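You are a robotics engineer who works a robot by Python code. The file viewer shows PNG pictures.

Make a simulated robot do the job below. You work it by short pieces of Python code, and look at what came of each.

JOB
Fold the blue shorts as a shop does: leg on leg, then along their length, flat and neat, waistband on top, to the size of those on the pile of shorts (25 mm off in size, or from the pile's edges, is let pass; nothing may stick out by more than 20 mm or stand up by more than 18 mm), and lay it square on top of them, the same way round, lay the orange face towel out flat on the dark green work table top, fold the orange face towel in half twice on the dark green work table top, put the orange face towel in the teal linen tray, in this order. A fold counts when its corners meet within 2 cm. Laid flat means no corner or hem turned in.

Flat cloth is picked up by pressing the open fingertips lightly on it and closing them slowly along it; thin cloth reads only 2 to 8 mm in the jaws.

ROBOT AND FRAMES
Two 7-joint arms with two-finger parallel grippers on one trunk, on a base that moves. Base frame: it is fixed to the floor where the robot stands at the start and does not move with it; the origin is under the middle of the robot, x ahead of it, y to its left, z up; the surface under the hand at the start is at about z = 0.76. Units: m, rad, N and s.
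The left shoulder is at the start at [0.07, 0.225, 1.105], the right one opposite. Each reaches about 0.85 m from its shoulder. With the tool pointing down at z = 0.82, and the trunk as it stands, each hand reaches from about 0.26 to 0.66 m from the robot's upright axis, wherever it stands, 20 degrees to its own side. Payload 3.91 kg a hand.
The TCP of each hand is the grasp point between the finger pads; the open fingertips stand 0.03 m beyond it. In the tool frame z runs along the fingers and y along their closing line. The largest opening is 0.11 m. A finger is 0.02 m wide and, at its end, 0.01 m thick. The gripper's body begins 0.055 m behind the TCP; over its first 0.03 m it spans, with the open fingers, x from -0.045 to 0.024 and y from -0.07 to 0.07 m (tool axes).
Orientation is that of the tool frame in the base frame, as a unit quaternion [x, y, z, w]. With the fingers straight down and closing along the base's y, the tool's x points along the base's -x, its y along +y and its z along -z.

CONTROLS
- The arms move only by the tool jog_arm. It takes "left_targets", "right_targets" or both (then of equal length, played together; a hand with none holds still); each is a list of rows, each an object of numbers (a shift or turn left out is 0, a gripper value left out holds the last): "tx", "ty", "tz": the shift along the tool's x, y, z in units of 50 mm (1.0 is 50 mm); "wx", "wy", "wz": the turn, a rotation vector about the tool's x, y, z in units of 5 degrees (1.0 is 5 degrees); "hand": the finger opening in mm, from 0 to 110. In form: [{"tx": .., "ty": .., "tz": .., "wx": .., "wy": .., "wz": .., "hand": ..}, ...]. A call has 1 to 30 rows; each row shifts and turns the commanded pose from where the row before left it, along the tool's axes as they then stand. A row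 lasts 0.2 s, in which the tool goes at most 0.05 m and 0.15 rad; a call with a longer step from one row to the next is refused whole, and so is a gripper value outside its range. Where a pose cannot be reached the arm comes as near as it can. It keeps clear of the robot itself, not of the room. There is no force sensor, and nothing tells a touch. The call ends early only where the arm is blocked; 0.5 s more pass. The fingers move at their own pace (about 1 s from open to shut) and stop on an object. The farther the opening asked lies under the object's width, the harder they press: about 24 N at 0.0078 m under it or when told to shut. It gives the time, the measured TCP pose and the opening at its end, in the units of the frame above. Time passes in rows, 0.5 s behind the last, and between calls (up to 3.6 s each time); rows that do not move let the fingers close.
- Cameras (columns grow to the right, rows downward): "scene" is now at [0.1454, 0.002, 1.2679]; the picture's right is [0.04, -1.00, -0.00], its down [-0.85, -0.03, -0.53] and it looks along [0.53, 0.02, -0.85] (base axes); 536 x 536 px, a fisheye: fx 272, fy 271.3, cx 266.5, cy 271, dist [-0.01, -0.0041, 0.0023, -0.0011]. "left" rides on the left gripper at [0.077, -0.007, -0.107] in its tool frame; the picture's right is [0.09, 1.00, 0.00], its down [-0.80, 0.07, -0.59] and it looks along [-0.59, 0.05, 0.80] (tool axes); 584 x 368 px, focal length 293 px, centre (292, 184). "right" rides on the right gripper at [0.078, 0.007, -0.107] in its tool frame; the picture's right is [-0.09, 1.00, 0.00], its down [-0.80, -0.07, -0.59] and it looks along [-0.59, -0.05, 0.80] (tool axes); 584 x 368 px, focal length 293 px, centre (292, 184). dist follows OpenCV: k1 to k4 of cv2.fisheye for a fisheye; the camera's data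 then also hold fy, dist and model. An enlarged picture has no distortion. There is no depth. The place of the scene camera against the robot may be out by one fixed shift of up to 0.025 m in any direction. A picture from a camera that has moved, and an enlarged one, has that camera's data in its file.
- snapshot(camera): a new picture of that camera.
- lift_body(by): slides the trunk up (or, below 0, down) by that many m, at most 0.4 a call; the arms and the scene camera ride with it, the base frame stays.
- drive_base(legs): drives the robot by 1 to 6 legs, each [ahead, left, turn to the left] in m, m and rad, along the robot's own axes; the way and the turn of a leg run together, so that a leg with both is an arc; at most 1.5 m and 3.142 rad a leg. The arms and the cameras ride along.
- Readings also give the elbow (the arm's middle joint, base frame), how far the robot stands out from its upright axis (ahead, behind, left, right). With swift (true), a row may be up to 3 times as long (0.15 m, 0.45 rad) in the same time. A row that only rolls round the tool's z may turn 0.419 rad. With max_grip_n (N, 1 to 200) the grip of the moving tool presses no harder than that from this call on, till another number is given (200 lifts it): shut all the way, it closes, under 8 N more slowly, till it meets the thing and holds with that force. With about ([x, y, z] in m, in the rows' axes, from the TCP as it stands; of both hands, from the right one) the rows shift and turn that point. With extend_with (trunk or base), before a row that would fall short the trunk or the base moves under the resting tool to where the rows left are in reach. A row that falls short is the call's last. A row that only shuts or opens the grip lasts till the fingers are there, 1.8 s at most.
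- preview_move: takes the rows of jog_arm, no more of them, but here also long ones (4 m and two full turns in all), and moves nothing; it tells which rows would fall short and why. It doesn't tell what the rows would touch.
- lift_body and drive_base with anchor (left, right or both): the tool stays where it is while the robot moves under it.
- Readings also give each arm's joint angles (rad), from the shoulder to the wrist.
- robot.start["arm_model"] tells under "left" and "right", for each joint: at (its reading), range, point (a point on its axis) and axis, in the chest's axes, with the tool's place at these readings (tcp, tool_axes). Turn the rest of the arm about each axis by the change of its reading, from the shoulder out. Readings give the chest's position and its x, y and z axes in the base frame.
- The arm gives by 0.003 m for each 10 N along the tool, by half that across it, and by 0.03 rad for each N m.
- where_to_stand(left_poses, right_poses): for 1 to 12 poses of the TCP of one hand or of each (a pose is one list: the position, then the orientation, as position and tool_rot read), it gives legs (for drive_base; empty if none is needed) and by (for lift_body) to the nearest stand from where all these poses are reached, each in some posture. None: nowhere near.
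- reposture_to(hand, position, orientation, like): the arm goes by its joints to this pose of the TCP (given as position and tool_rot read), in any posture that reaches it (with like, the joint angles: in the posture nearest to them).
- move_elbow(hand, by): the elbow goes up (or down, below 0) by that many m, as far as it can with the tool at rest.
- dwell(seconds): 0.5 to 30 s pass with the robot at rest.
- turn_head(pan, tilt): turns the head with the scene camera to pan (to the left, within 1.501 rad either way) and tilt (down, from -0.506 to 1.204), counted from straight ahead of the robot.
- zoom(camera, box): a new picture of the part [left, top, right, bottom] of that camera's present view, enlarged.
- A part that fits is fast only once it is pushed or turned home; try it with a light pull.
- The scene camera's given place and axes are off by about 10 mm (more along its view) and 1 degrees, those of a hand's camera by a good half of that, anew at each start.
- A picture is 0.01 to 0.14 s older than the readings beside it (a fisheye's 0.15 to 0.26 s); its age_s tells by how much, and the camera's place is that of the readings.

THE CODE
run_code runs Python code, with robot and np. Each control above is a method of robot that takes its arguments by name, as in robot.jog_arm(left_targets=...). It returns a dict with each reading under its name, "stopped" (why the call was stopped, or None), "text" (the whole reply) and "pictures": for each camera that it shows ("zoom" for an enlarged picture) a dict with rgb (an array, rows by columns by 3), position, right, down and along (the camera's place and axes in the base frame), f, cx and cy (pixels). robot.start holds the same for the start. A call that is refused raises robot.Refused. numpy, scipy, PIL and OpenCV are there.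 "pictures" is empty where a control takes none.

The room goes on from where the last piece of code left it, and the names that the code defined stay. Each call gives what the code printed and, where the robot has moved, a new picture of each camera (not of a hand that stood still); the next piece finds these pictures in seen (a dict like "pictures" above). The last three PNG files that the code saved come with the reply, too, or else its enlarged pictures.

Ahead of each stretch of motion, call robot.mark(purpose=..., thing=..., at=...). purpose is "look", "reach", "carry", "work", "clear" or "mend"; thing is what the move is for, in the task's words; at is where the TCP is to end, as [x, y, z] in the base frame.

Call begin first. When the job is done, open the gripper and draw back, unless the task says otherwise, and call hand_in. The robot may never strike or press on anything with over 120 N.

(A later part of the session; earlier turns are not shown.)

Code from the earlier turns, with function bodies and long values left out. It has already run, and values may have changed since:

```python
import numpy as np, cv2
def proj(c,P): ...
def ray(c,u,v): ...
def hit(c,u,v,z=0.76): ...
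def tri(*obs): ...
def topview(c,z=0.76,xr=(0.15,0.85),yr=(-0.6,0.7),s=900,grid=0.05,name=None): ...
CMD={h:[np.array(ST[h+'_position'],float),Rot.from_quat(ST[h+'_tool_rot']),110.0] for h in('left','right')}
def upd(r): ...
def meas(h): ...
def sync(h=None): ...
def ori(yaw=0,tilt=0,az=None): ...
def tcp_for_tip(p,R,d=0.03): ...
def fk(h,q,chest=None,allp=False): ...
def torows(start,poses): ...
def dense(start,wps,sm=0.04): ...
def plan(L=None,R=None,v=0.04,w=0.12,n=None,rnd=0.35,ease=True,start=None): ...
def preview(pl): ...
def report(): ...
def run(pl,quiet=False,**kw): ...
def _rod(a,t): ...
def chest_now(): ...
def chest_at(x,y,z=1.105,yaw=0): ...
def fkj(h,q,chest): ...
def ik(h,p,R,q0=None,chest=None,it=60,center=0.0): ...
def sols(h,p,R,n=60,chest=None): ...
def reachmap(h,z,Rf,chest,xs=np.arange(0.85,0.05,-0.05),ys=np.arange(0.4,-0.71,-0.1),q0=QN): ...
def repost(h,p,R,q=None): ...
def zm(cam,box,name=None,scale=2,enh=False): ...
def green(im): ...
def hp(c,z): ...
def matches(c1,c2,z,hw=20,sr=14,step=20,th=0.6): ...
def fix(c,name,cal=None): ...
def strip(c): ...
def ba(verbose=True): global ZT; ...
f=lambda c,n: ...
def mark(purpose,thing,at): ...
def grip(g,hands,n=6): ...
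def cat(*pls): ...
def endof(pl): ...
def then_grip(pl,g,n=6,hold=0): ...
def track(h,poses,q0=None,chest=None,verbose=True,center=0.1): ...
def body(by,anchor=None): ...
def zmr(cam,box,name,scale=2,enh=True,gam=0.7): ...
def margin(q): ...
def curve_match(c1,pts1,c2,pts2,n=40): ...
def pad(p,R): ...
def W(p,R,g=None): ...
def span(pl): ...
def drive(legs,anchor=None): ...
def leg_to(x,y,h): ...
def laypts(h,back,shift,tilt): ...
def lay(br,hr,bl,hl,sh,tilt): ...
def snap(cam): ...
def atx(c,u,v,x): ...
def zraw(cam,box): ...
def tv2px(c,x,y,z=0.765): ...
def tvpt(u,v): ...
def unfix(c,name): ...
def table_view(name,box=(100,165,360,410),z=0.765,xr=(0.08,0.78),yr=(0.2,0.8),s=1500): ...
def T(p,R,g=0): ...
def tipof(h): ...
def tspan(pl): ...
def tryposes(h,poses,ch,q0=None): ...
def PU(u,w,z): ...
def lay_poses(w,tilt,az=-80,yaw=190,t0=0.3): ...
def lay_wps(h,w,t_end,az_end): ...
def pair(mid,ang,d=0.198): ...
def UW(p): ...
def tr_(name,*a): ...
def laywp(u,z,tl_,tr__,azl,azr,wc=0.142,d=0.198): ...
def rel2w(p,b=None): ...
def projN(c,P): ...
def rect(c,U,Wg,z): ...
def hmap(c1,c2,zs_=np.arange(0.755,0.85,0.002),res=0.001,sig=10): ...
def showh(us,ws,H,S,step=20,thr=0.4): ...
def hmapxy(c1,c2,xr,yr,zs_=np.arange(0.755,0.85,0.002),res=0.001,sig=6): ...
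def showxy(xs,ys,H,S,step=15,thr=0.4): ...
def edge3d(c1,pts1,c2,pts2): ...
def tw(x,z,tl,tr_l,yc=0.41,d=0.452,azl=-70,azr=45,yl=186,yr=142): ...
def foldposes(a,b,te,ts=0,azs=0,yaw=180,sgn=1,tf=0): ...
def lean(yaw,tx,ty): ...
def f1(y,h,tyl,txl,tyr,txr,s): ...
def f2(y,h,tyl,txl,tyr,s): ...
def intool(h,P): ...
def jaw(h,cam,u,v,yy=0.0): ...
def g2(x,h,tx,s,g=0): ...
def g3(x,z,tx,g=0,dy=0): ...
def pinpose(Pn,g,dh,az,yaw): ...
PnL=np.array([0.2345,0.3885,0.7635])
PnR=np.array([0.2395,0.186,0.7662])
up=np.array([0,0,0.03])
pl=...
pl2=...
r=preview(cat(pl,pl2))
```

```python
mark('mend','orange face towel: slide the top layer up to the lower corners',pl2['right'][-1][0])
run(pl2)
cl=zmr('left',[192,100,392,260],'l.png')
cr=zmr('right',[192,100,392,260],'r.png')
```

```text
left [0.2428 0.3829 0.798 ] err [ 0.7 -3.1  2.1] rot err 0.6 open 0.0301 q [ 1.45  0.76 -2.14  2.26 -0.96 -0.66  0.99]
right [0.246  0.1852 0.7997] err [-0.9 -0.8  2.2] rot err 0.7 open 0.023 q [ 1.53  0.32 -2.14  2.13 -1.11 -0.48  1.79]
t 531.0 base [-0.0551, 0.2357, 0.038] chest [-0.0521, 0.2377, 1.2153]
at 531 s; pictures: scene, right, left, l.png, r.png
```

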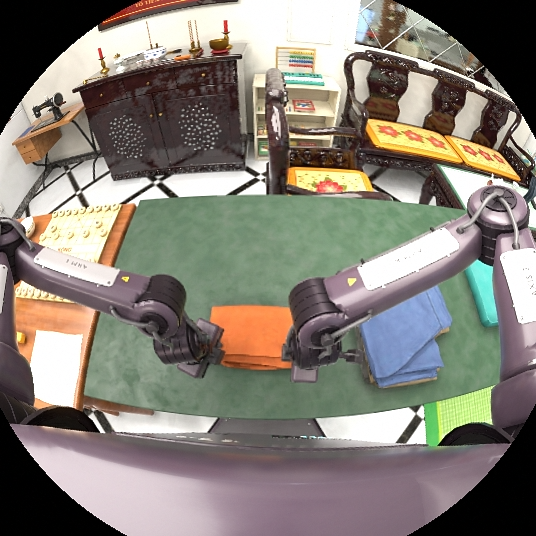

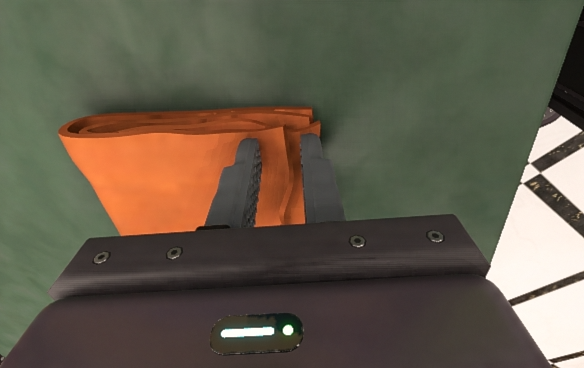

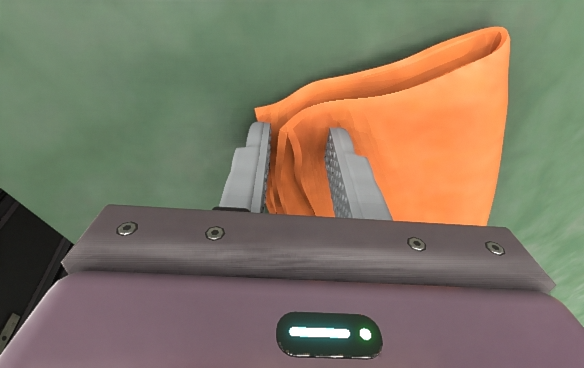

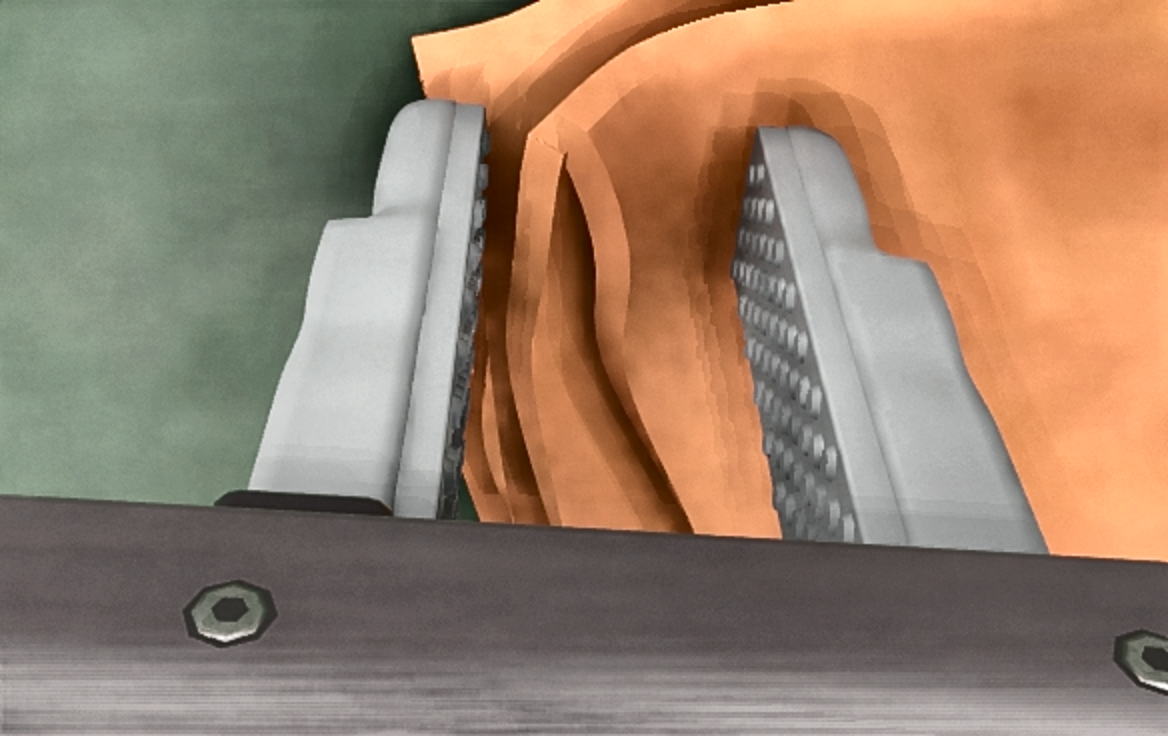

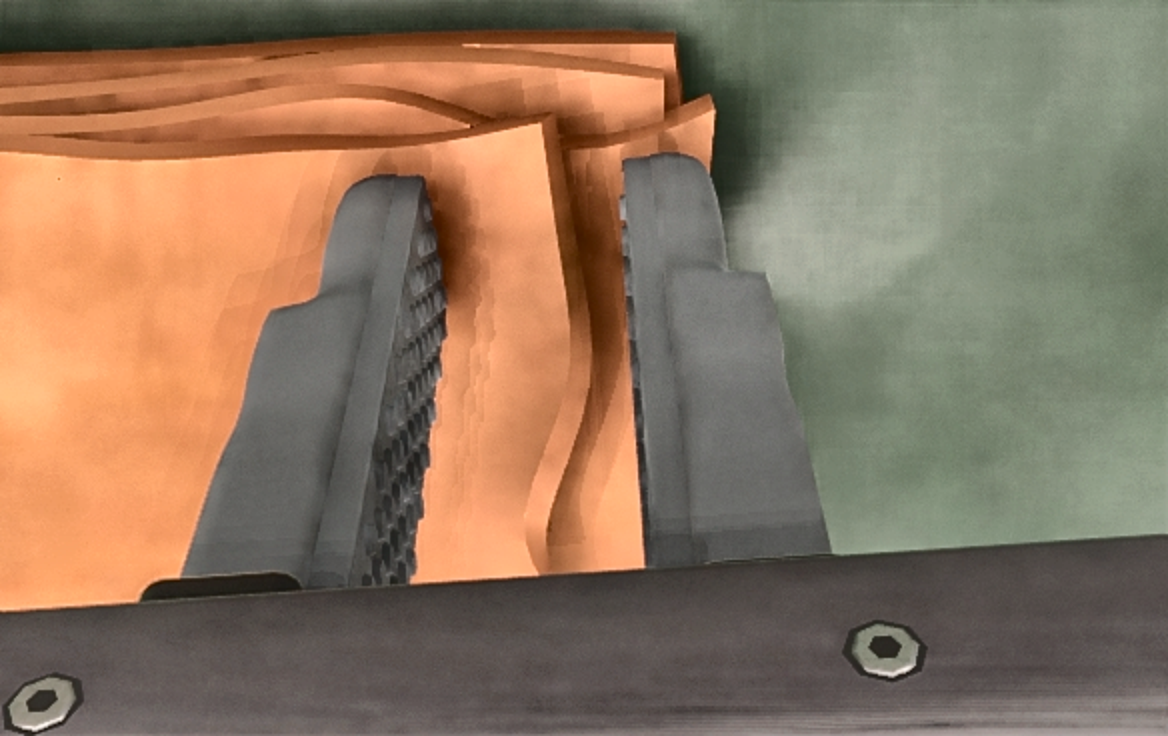

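```python
for nm,(u,v,z) in dict(b1=(675,35,0.761),b2=(663,72,0.766),it=(712,97,0.772),ot=(548,115,0.778)).items():
    print(nm,[hit(cr,u,v,z+d).round(4) for d in(-0.003,0,0.003)])
for nm,(u,v,z) in dict(low=(413,37,0.768),top=(545,125,0.78)).items():
    print(nm,[hit(cl,u,v,z+d).round(4) for d in(-0.003,0,0.003)])
cr2=zmr('right',[50,70,330,190],'r2.png')
cl2=zmr('left',[240,10,520,180],'l2.png')
cs=zmr('scene',[195,290,315,390],'s.png')
```

```text
b1 [array([0.232, 0.166, 0.758]), array([0.2317, 0.1648, 0.761 ]), array([0.2315, 0.1636, 0.764 ])]
b2 [array([0.2332, 0.1685, 0.763 ]), array([0.2329, 0.1673, 0.766 ]), array([0.2326, 0.166 , 0.769 ])]
it [array([0.227 , 0.1692, 0.769 ]), array([0.2269, 0.1678, 0.772 ]), array([0.2267, 0.1665, 0.775 ])]
ot [array([0.2452, 0.1683, 0.775 ]), array([0.2447, 0.1669, 0.778 ]), array([0.2441, 0.1655, 0.781 ])]
low [array([0.2338, 0.4056, 0.765 ]), array([0.2338, 0.4069, 0.768 ]), array([0.2338, 0.4082, 0.771 ])]
top [array([0.2442, 0.3969, 0.777 ]), array([0.2439, 0.3985, 0.78  ]), array([0.2437, 0.4002, 0.783 ])]
at 531 s; pictures: r2.png, l2.png, s.png
```

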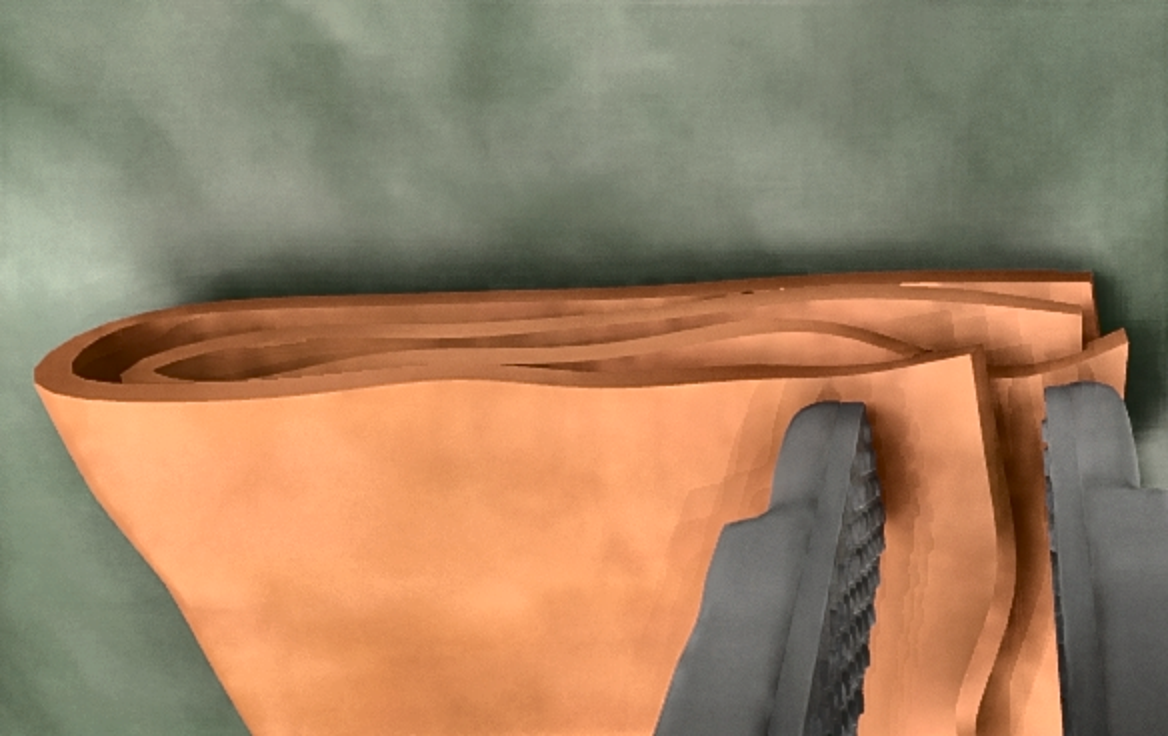

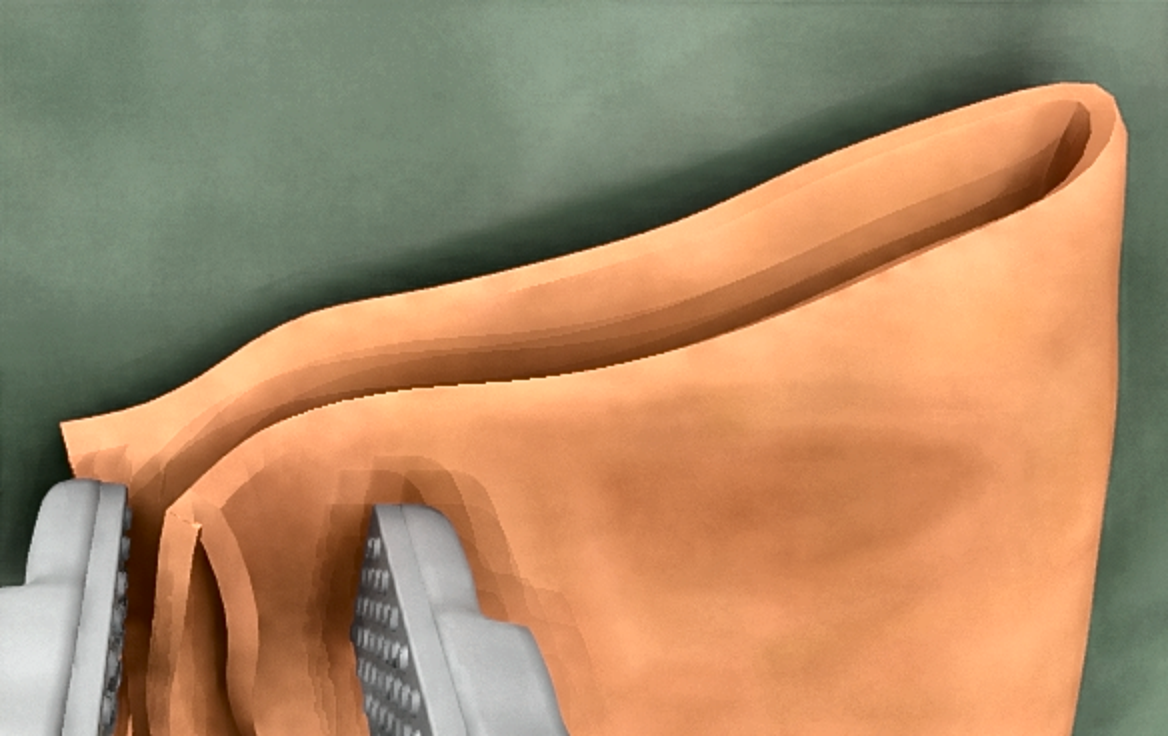

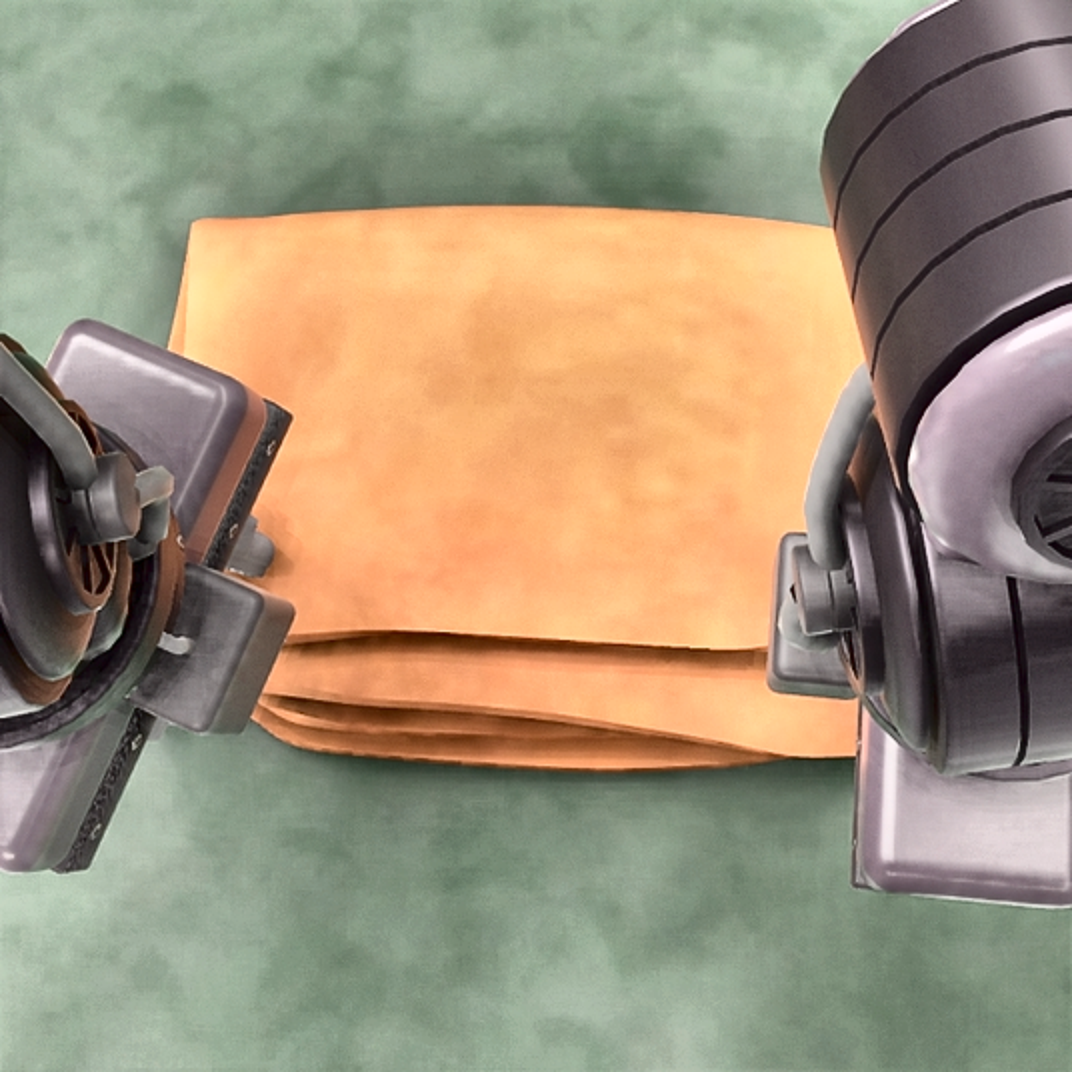

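```python
print(PnL,PnR)
n=5
pl3={'left':[pinpose(PnL,g,0.0055,-18,252) for g in np.linspace(0.029,0.024,n+1)[1:]],
     'right':[pinpose(PnR,g,0.0028,0,90) for g in np.linspace(0.023,0.0155,n+1)[1:]]}
r=preview(pl3)
if 'every row' in r['text']:
    mark('mend','orange face towel: slide the top layer up to the lower corners',pl3['right'][-1][0])
    run(pl3)
    cl=zmr('left',[192,100,392,260],'l.png')
    cr=zmr('right',[192,100,392,260],'r.png')
```

```text
[0.2345 0.3885 0.7635] [0.2395 0.186  0.7662]
5 rows: every row is in reach
left [0.2408 0.384  0.7977] err [ 1.7 -3.   2.2] rot err 0.6 open 0.025 q [ 1.44  0.78 -2.15  2.28 -0.92 -0.7   0.96]
right [0.2444 0.1852 0.8013] err [ 2.7 -0.8  4.2] rot err 0.7 open 0.0165 q [ 1.52  0.29 -2.14  2.15 -1.14 -0.54  1.85]
t 532.5 base [-0.055, 0.2357, 0.038] chest [-0.0518, 0.2374, 1.2153]
at 533 s; pictures: scene, right, left, l.png, r.png
```

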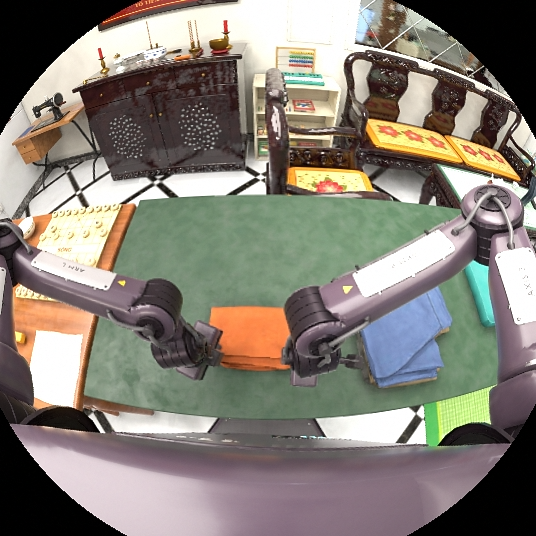

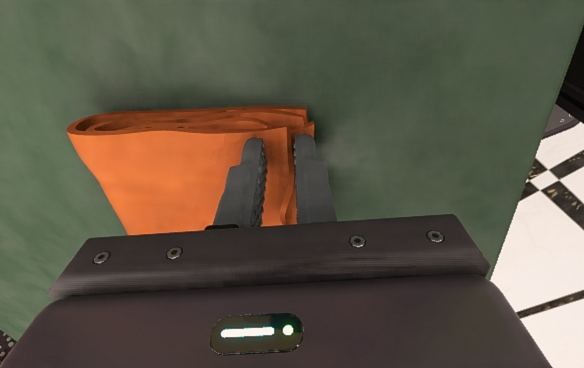

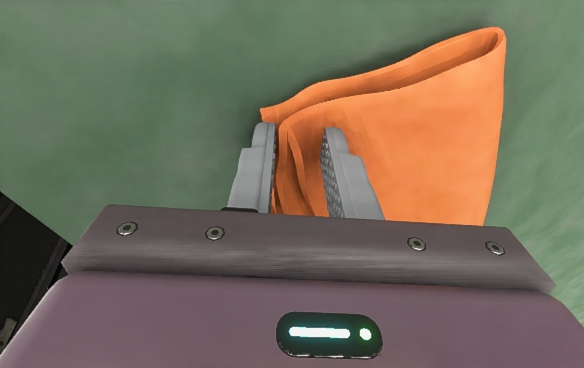

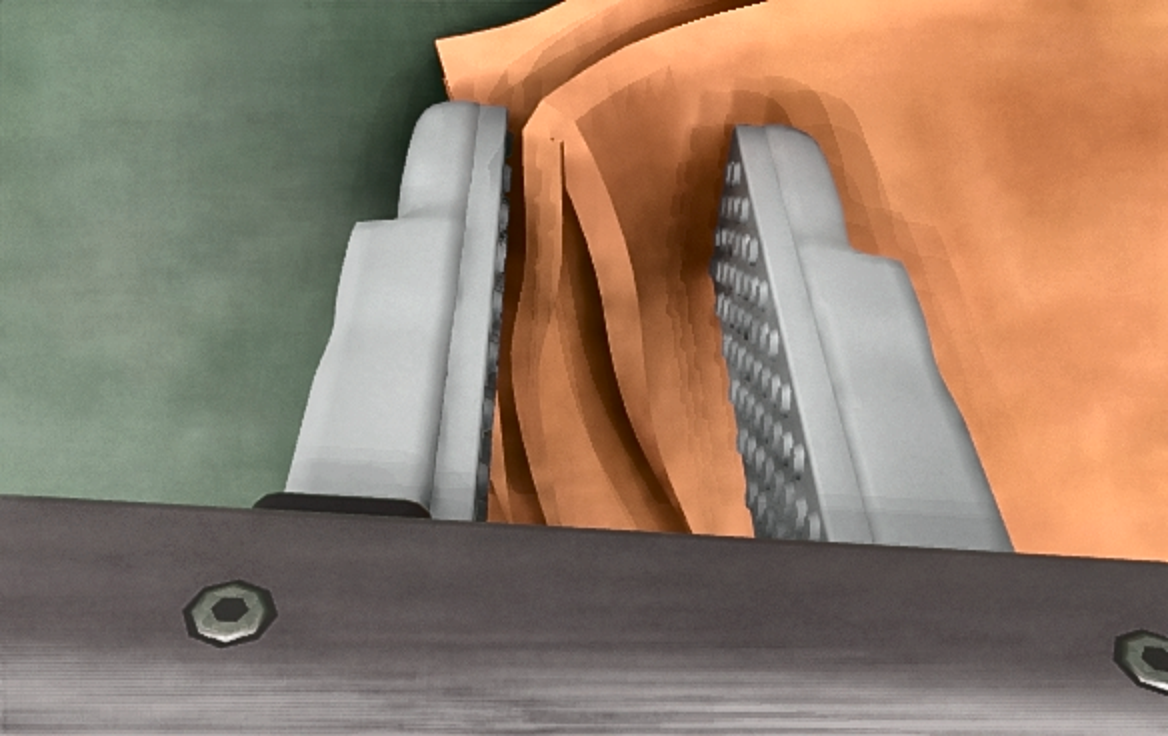

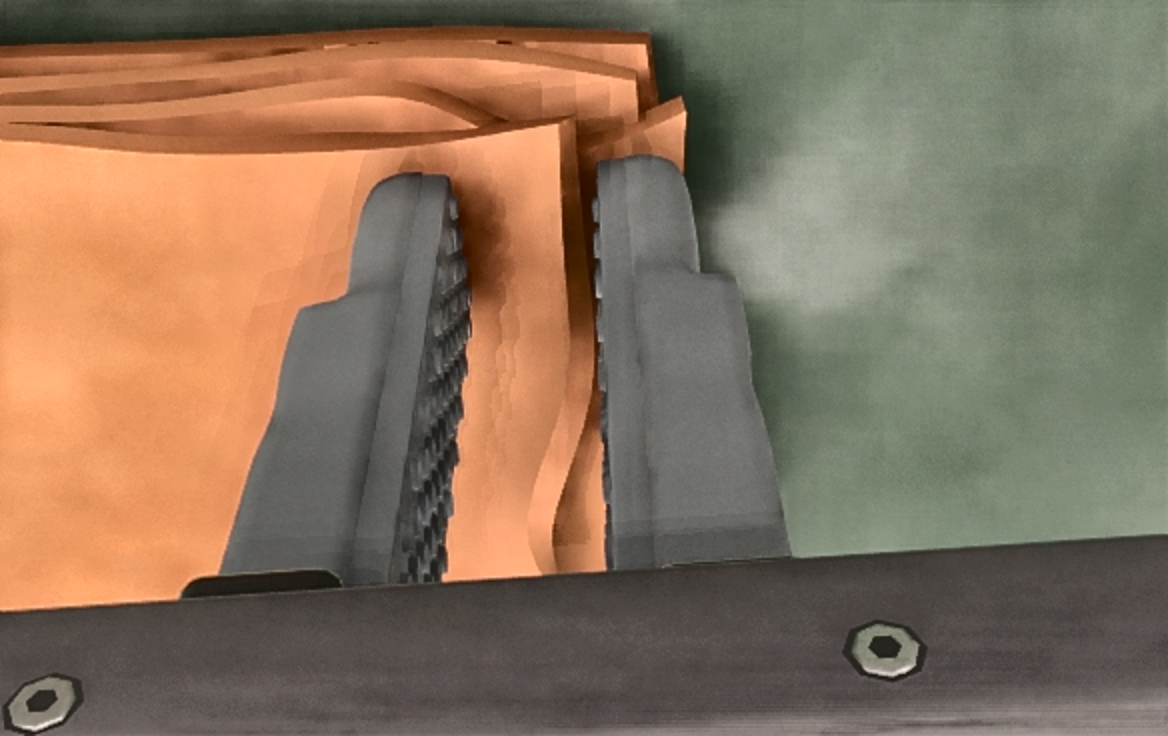

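```python
up=lambda h,dz,dx=0:(CMD[h][0]+[dx,0,dz],CMD[h][1],CMD[h][2])
pl=plan(L=[up('left',0.018),up('left',0.06)],R=[up('right',0.018),up('right',0.06)],v=[0.006,0.02])
r=preview(pl)
if 'every row' in r['text']:
    mark('clear','orange face towel',pl['right'][-1][0])
    run(pl)
    cl=zmr('left',[192,60,452,240],'l.png')
    cr=zmr('right',[132,60,392,240],'r.png')
    cs=zmr('scene',[195,290,315,390],'s.png')
```

```text
7 rows: every row is in reach
left [0.2393 0.3842 0.8533] err [ 0.2 -2.8 -2.2] rot err 0.3 open 0.0261 q [ 1.58  0.79 -2.07  2.42 -1.13 -0.57  1.17]
right [0.2426 0.1843 0.8569] err [ 0.9 -1.7 -0.2] rot err 0.0 open 0.0154 q [ 1.64  0.32 -2.04  2.28 -1.25 -0.4   1.96]
t 534.9 base [-0.055, 0.2357, 0.038] chest [-0.0507, 0.2378, 1.214]
at 535 s; pictures: scene, right, left, l.png, r.png, s.png
```

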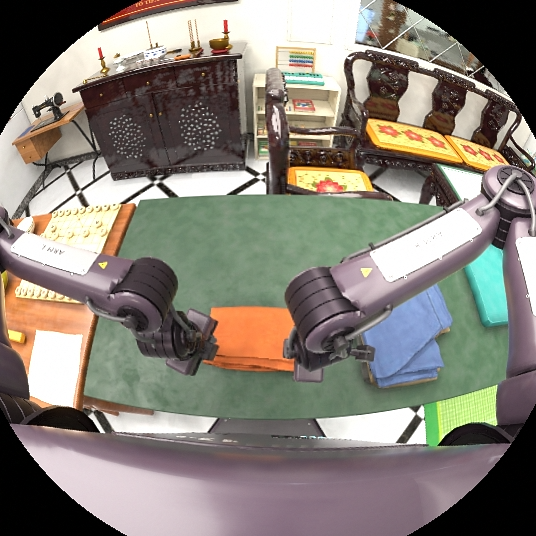

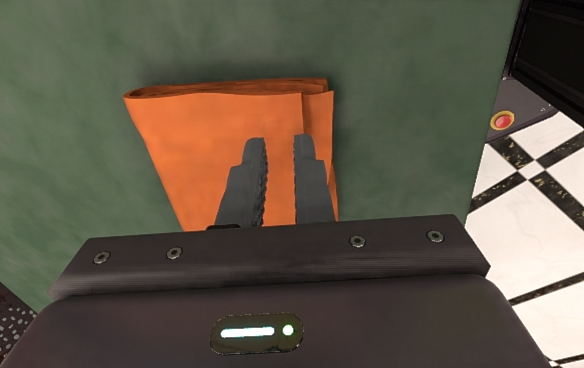

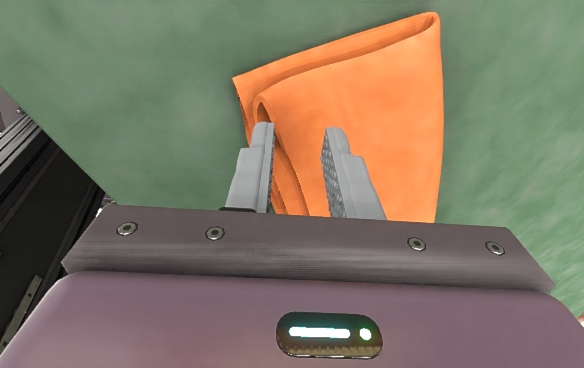

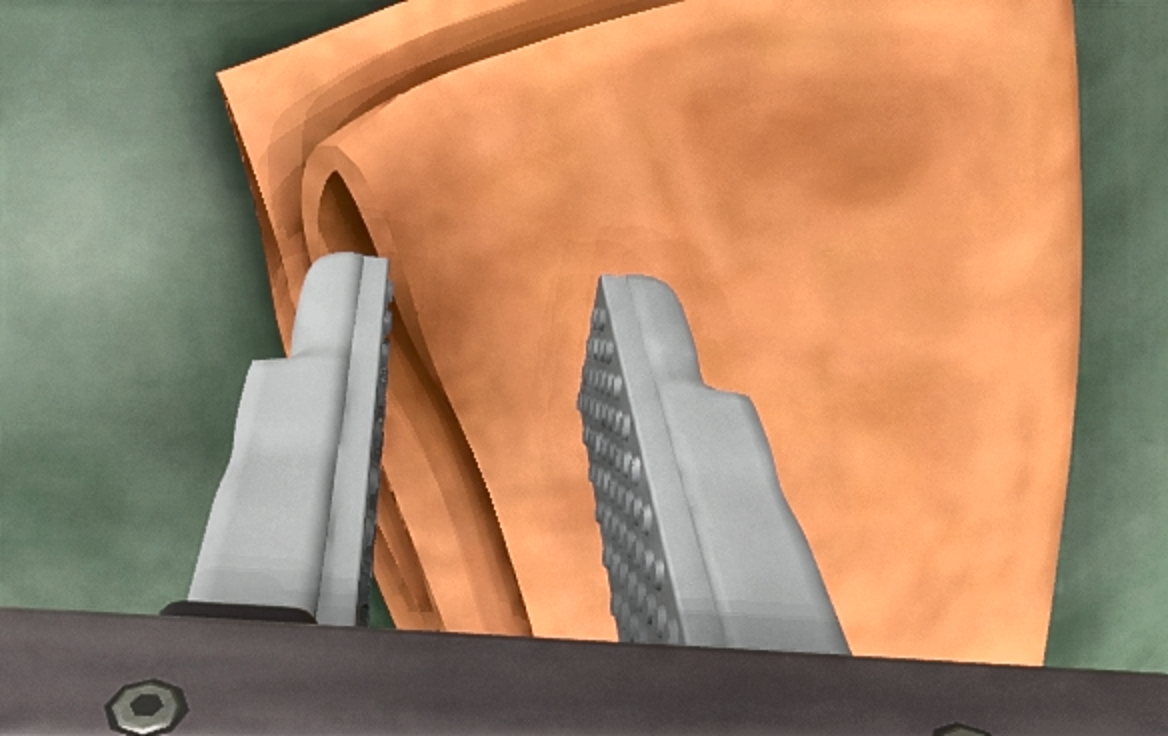

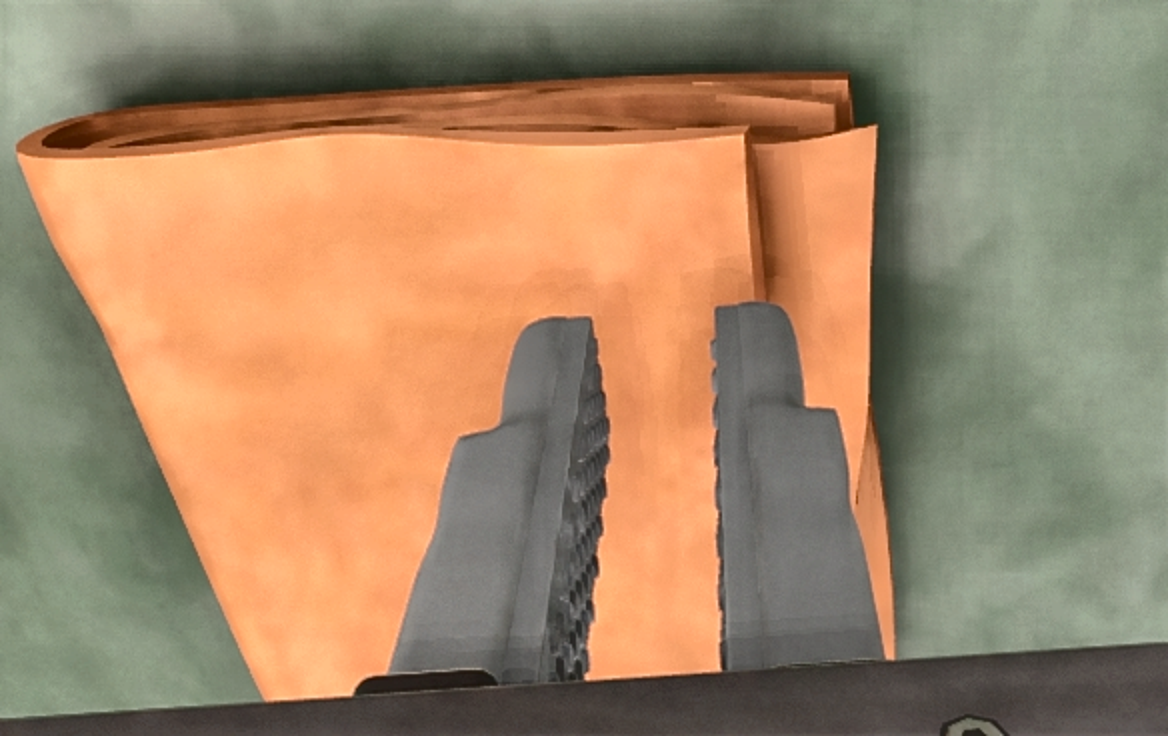

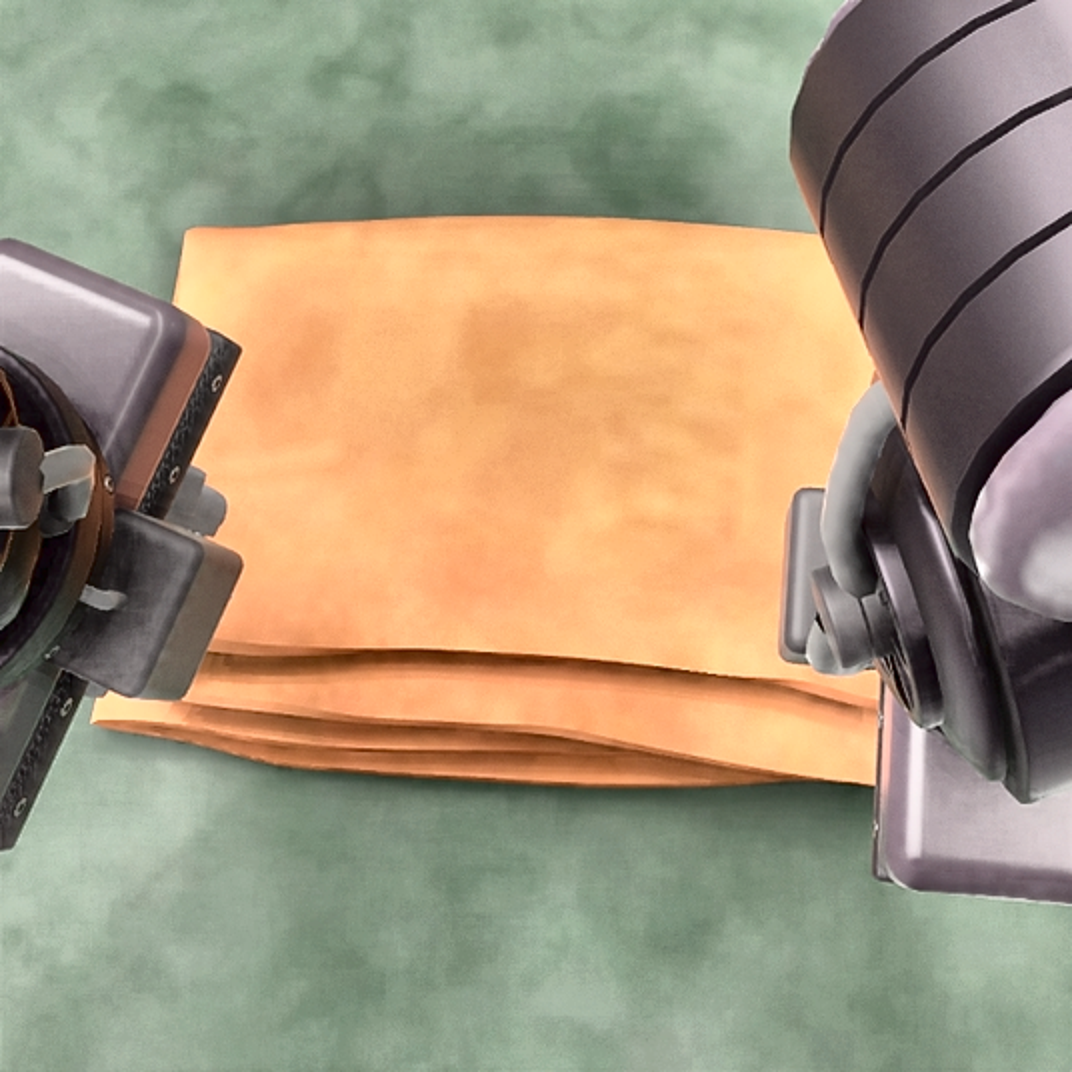

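```python
for nm,(u,v,z) in dict(b1=(849,75,0.761),b2=(835,104,0.767),it=(877,126,0.773),ot=(747,129,0.779),fold=(18,152,0.775)).items():
    print(nm,[hit(cr,u,v,z+d).round(4) for d in(-0.004,0,0.004)])
for nm,(u,v,z) in dict(low=(218,73,0.767),top=(333,150,0.78)).items():
    print(nm,[hit(cl,u,v,z+d).round(4) for d in(-0.004,0,0.004)])
print(hit(cs,91,720,0.767),hit(cs,187,230,0.775))
print(cr['position'],cl['position'])
cr2=zmr('right',[280,65,360,115],'r2.png')
cl2=zmr('left',[215,60,305,140],'l2.png')
```

```text
b1 [array([0.2259, 0.1669, 0.757 ]), array([0.2256, 0.1657, 0.761 ]), array([0.2253, 0.1646, 0.765 ])]
b2 [array([0.2279, 0.17  , 0.763 ]), array([0.2275, 0.1687, 0.767 ]), array([0.2272, 0.1674, 0.771 ])]
it [array([0.2204, 0.1719, 0.769 ]), array([0.2202, 0.1706, 0.773 ]), array([0.22  , 0.1692, 0.777 ])]
ot [array([0.2414, 0.1699, 0.775 ]), array([0.2408, 0.1685, 0.779 ]), array([0.2401, 0.1672, 0.783 ])]
fold [array([0.3824, 0.1723, 0.771 ]), array([0.3789, 0.1709, 0.775 ]), array([0.3754, 0.1696, 0.779 ])]
low [array([0.2221, 0.4078, 0.763 ]), array([0.2222, 0.4091, 0.767 ]), array([0.2223, 0.4103, 0.771 ])]
top [array([0.2355, 0.3952, 0.776 ]), array([0.2354, 0.3968, 0.78  ]), array([0.2352, 0.3984, 0.784 ])]
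[0.22039443 0.40634911 0.767     ] [0.35983549 0.40673724 0.775     ]
[0.21014464 0.104618   0.96963666] [0.22717184 0.47007017 0.96131788]
at 535 s; pictures: r2.png, l2.png
```

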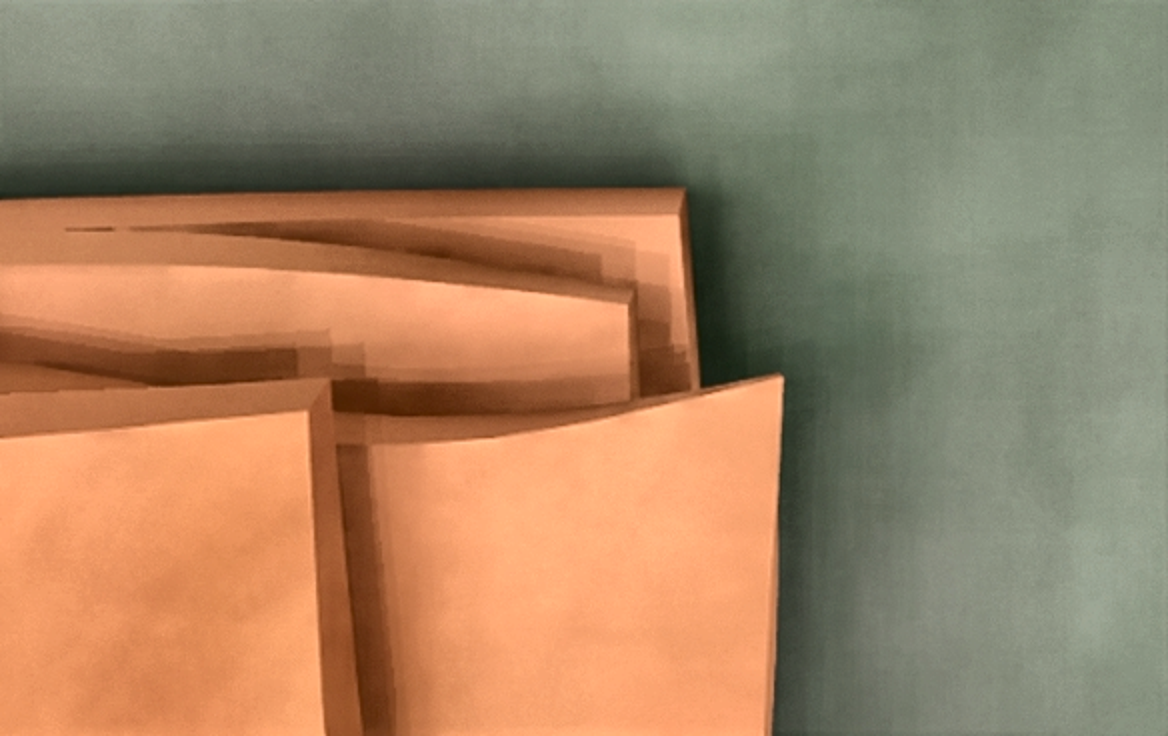

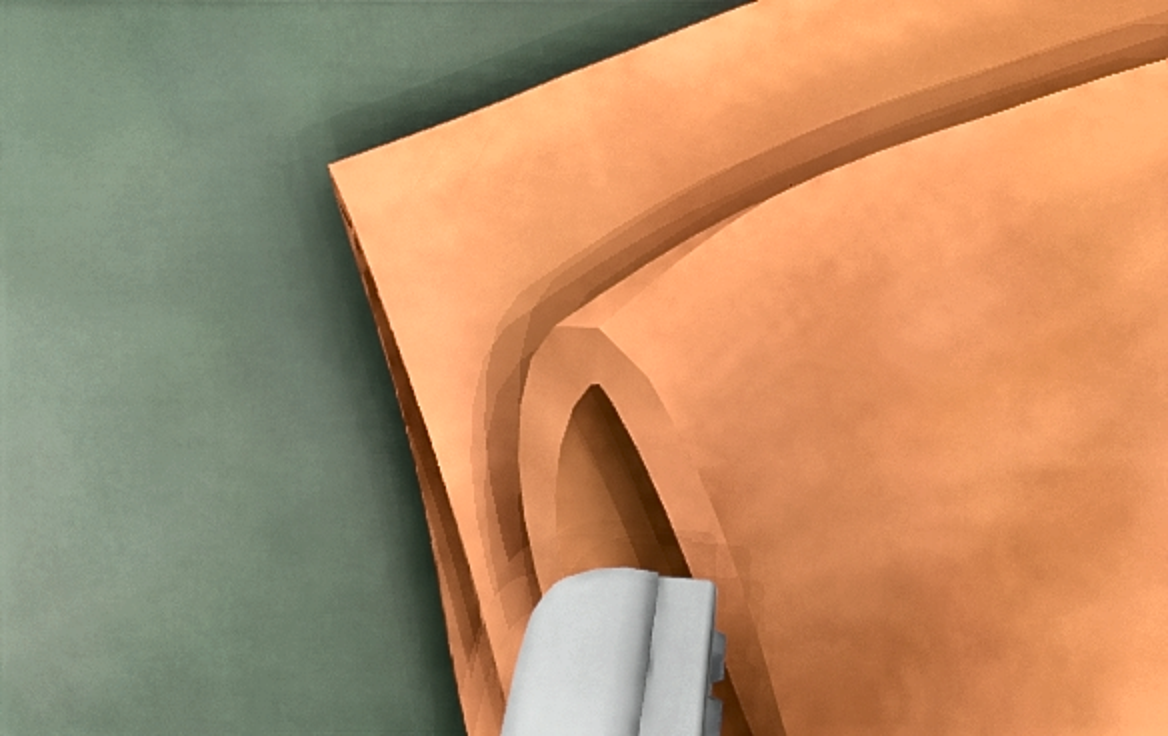

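```python
c1=zmr('right',[115,65,215,128],'r2.png',gam=0.5)
c2=zmr('right',[190,60,340,130],'r3.png',gam=0.5)
c3=zmr('left',[330,0,460,82],'l2.png',gam=0.9)
print(hit(c3,970,130,0.775))
```

```text
[0.36002965 0.4104631  0.775     ]
at 535 s; pictures: r2.png, r3.png, l2.png
```

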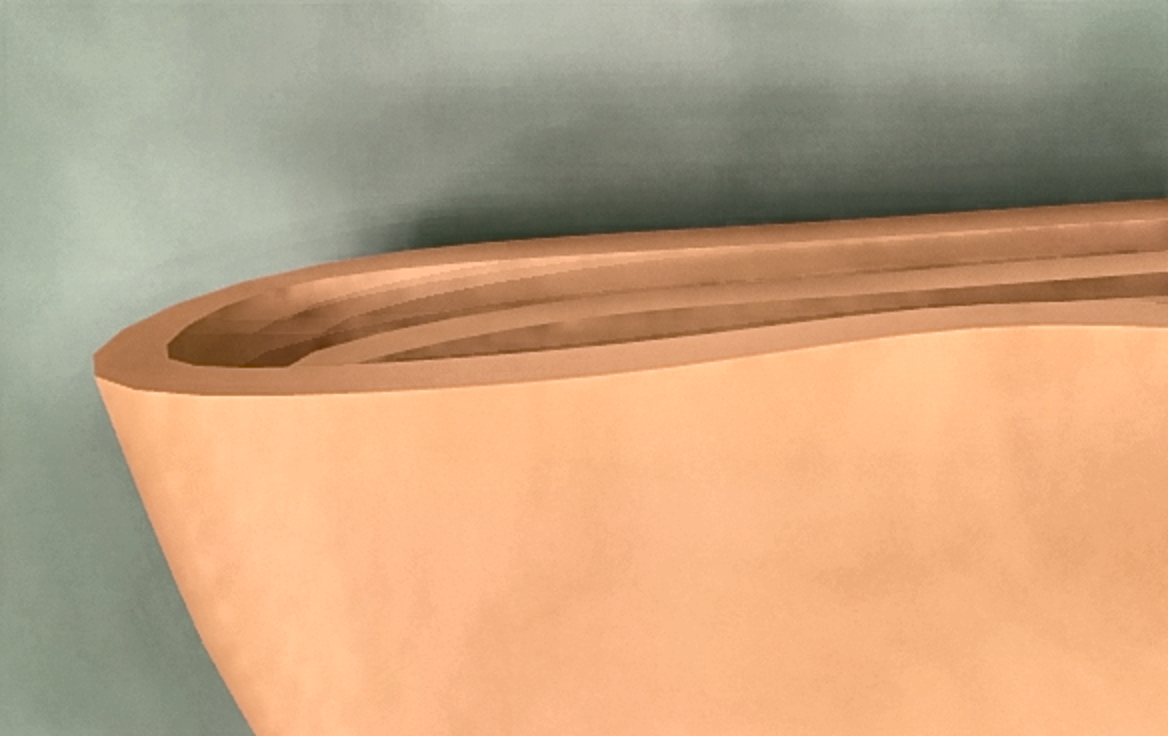

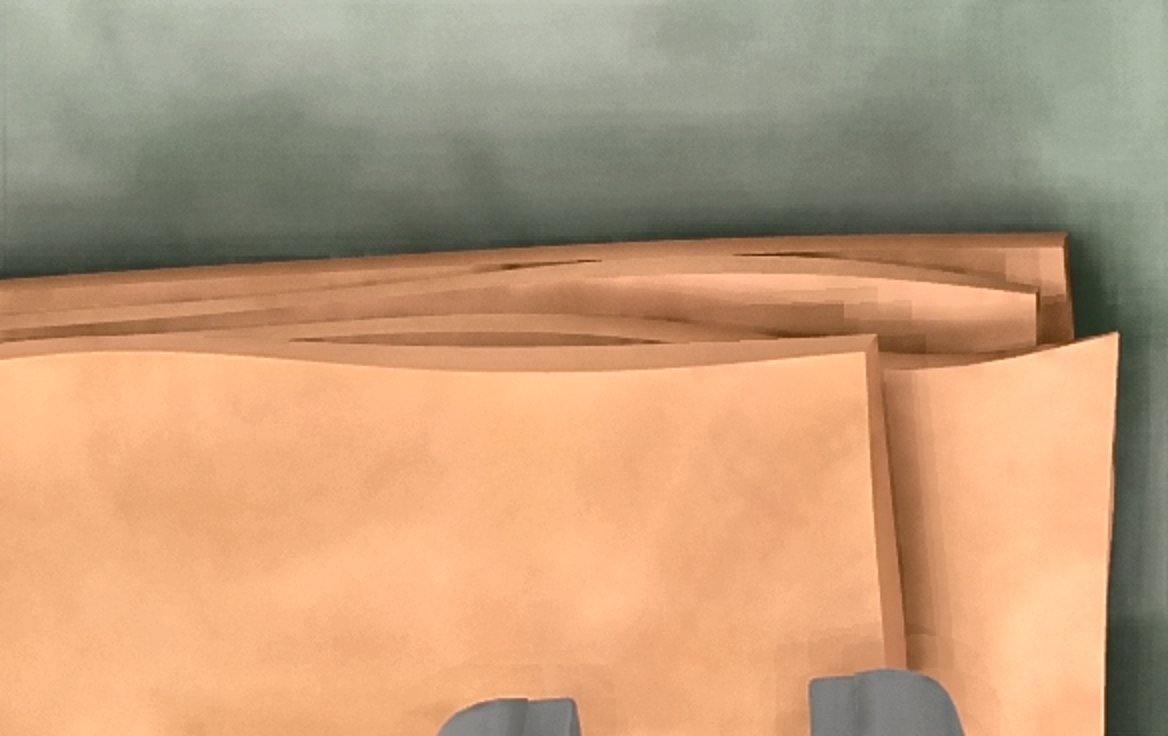

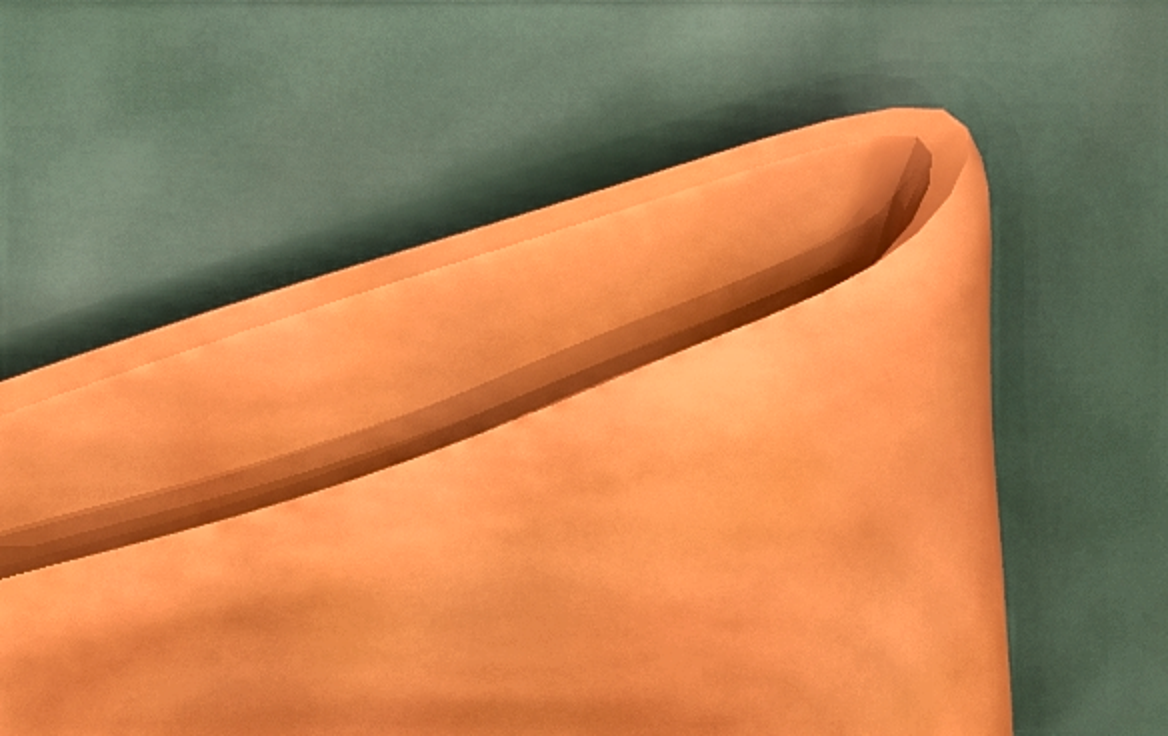

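```python
print([hit(cr,u,v,0.779).round(4) for u,v in[(747,129),(751,220),(756,298)]])
print([hit(cl,u,v,0.783).round(4) for u,v in[(333,150),(390,270),(460,410),(530,635)]])
clA,crA=cl,cr
hL=T([0.259,0.377,0.805],ori(252,16,-40),0)
hR=T([0.2445,0.184,0.799],ori(90,0),27)
pl=plan(L=[hL],R=[hR],v=0.012,w=0.06)
r=preview(pl)
if 'every row' in r['text']:
    mark('mend','orange face towel: top corner',hR[0])
    run(pl)
    cl=zmr('left',[192,60,392,186],'l.png')
    cr=zmr('right',[212,75,372,176],'r.png')
```

```text
[array([0.2408, 0.1685, 0.779 ]), array([0.241 , 0.1841, 0.779 ]), array([0.241 , 0.1986, 0.779 ])]
[array([0.2352, 0.398 , 0.783 ]), array([0.2384, 0.3756, 0.783 ]), array([0.2434, 0.3444, 0.783 ]), array([0.245 , 0.2826, 0.783 ])]
5 rows: every row is in reach
left [0.2534 0.3821 0.8321] err [ 0.7 -0.2 -1.7] rot err 0.2 open 0.0 q [ 1.51  0.92 -2.1   2.35 -0.89 -0.57  0.86]
right [0.2451 0.1831 0.8278] err [ 0.6 -0.9 -1.2] rot err 0.1 open 0.0296 q [ 1.58  0.39 -2.05  2.14 -1.16 -0.25  1.74]
t 536.8 base [-0.055, 0.2357, 0.038] chest [-0.0507, 0.2379, 1.214]
at 537 s; pictures: scene, right, left, l.png, r.png
```

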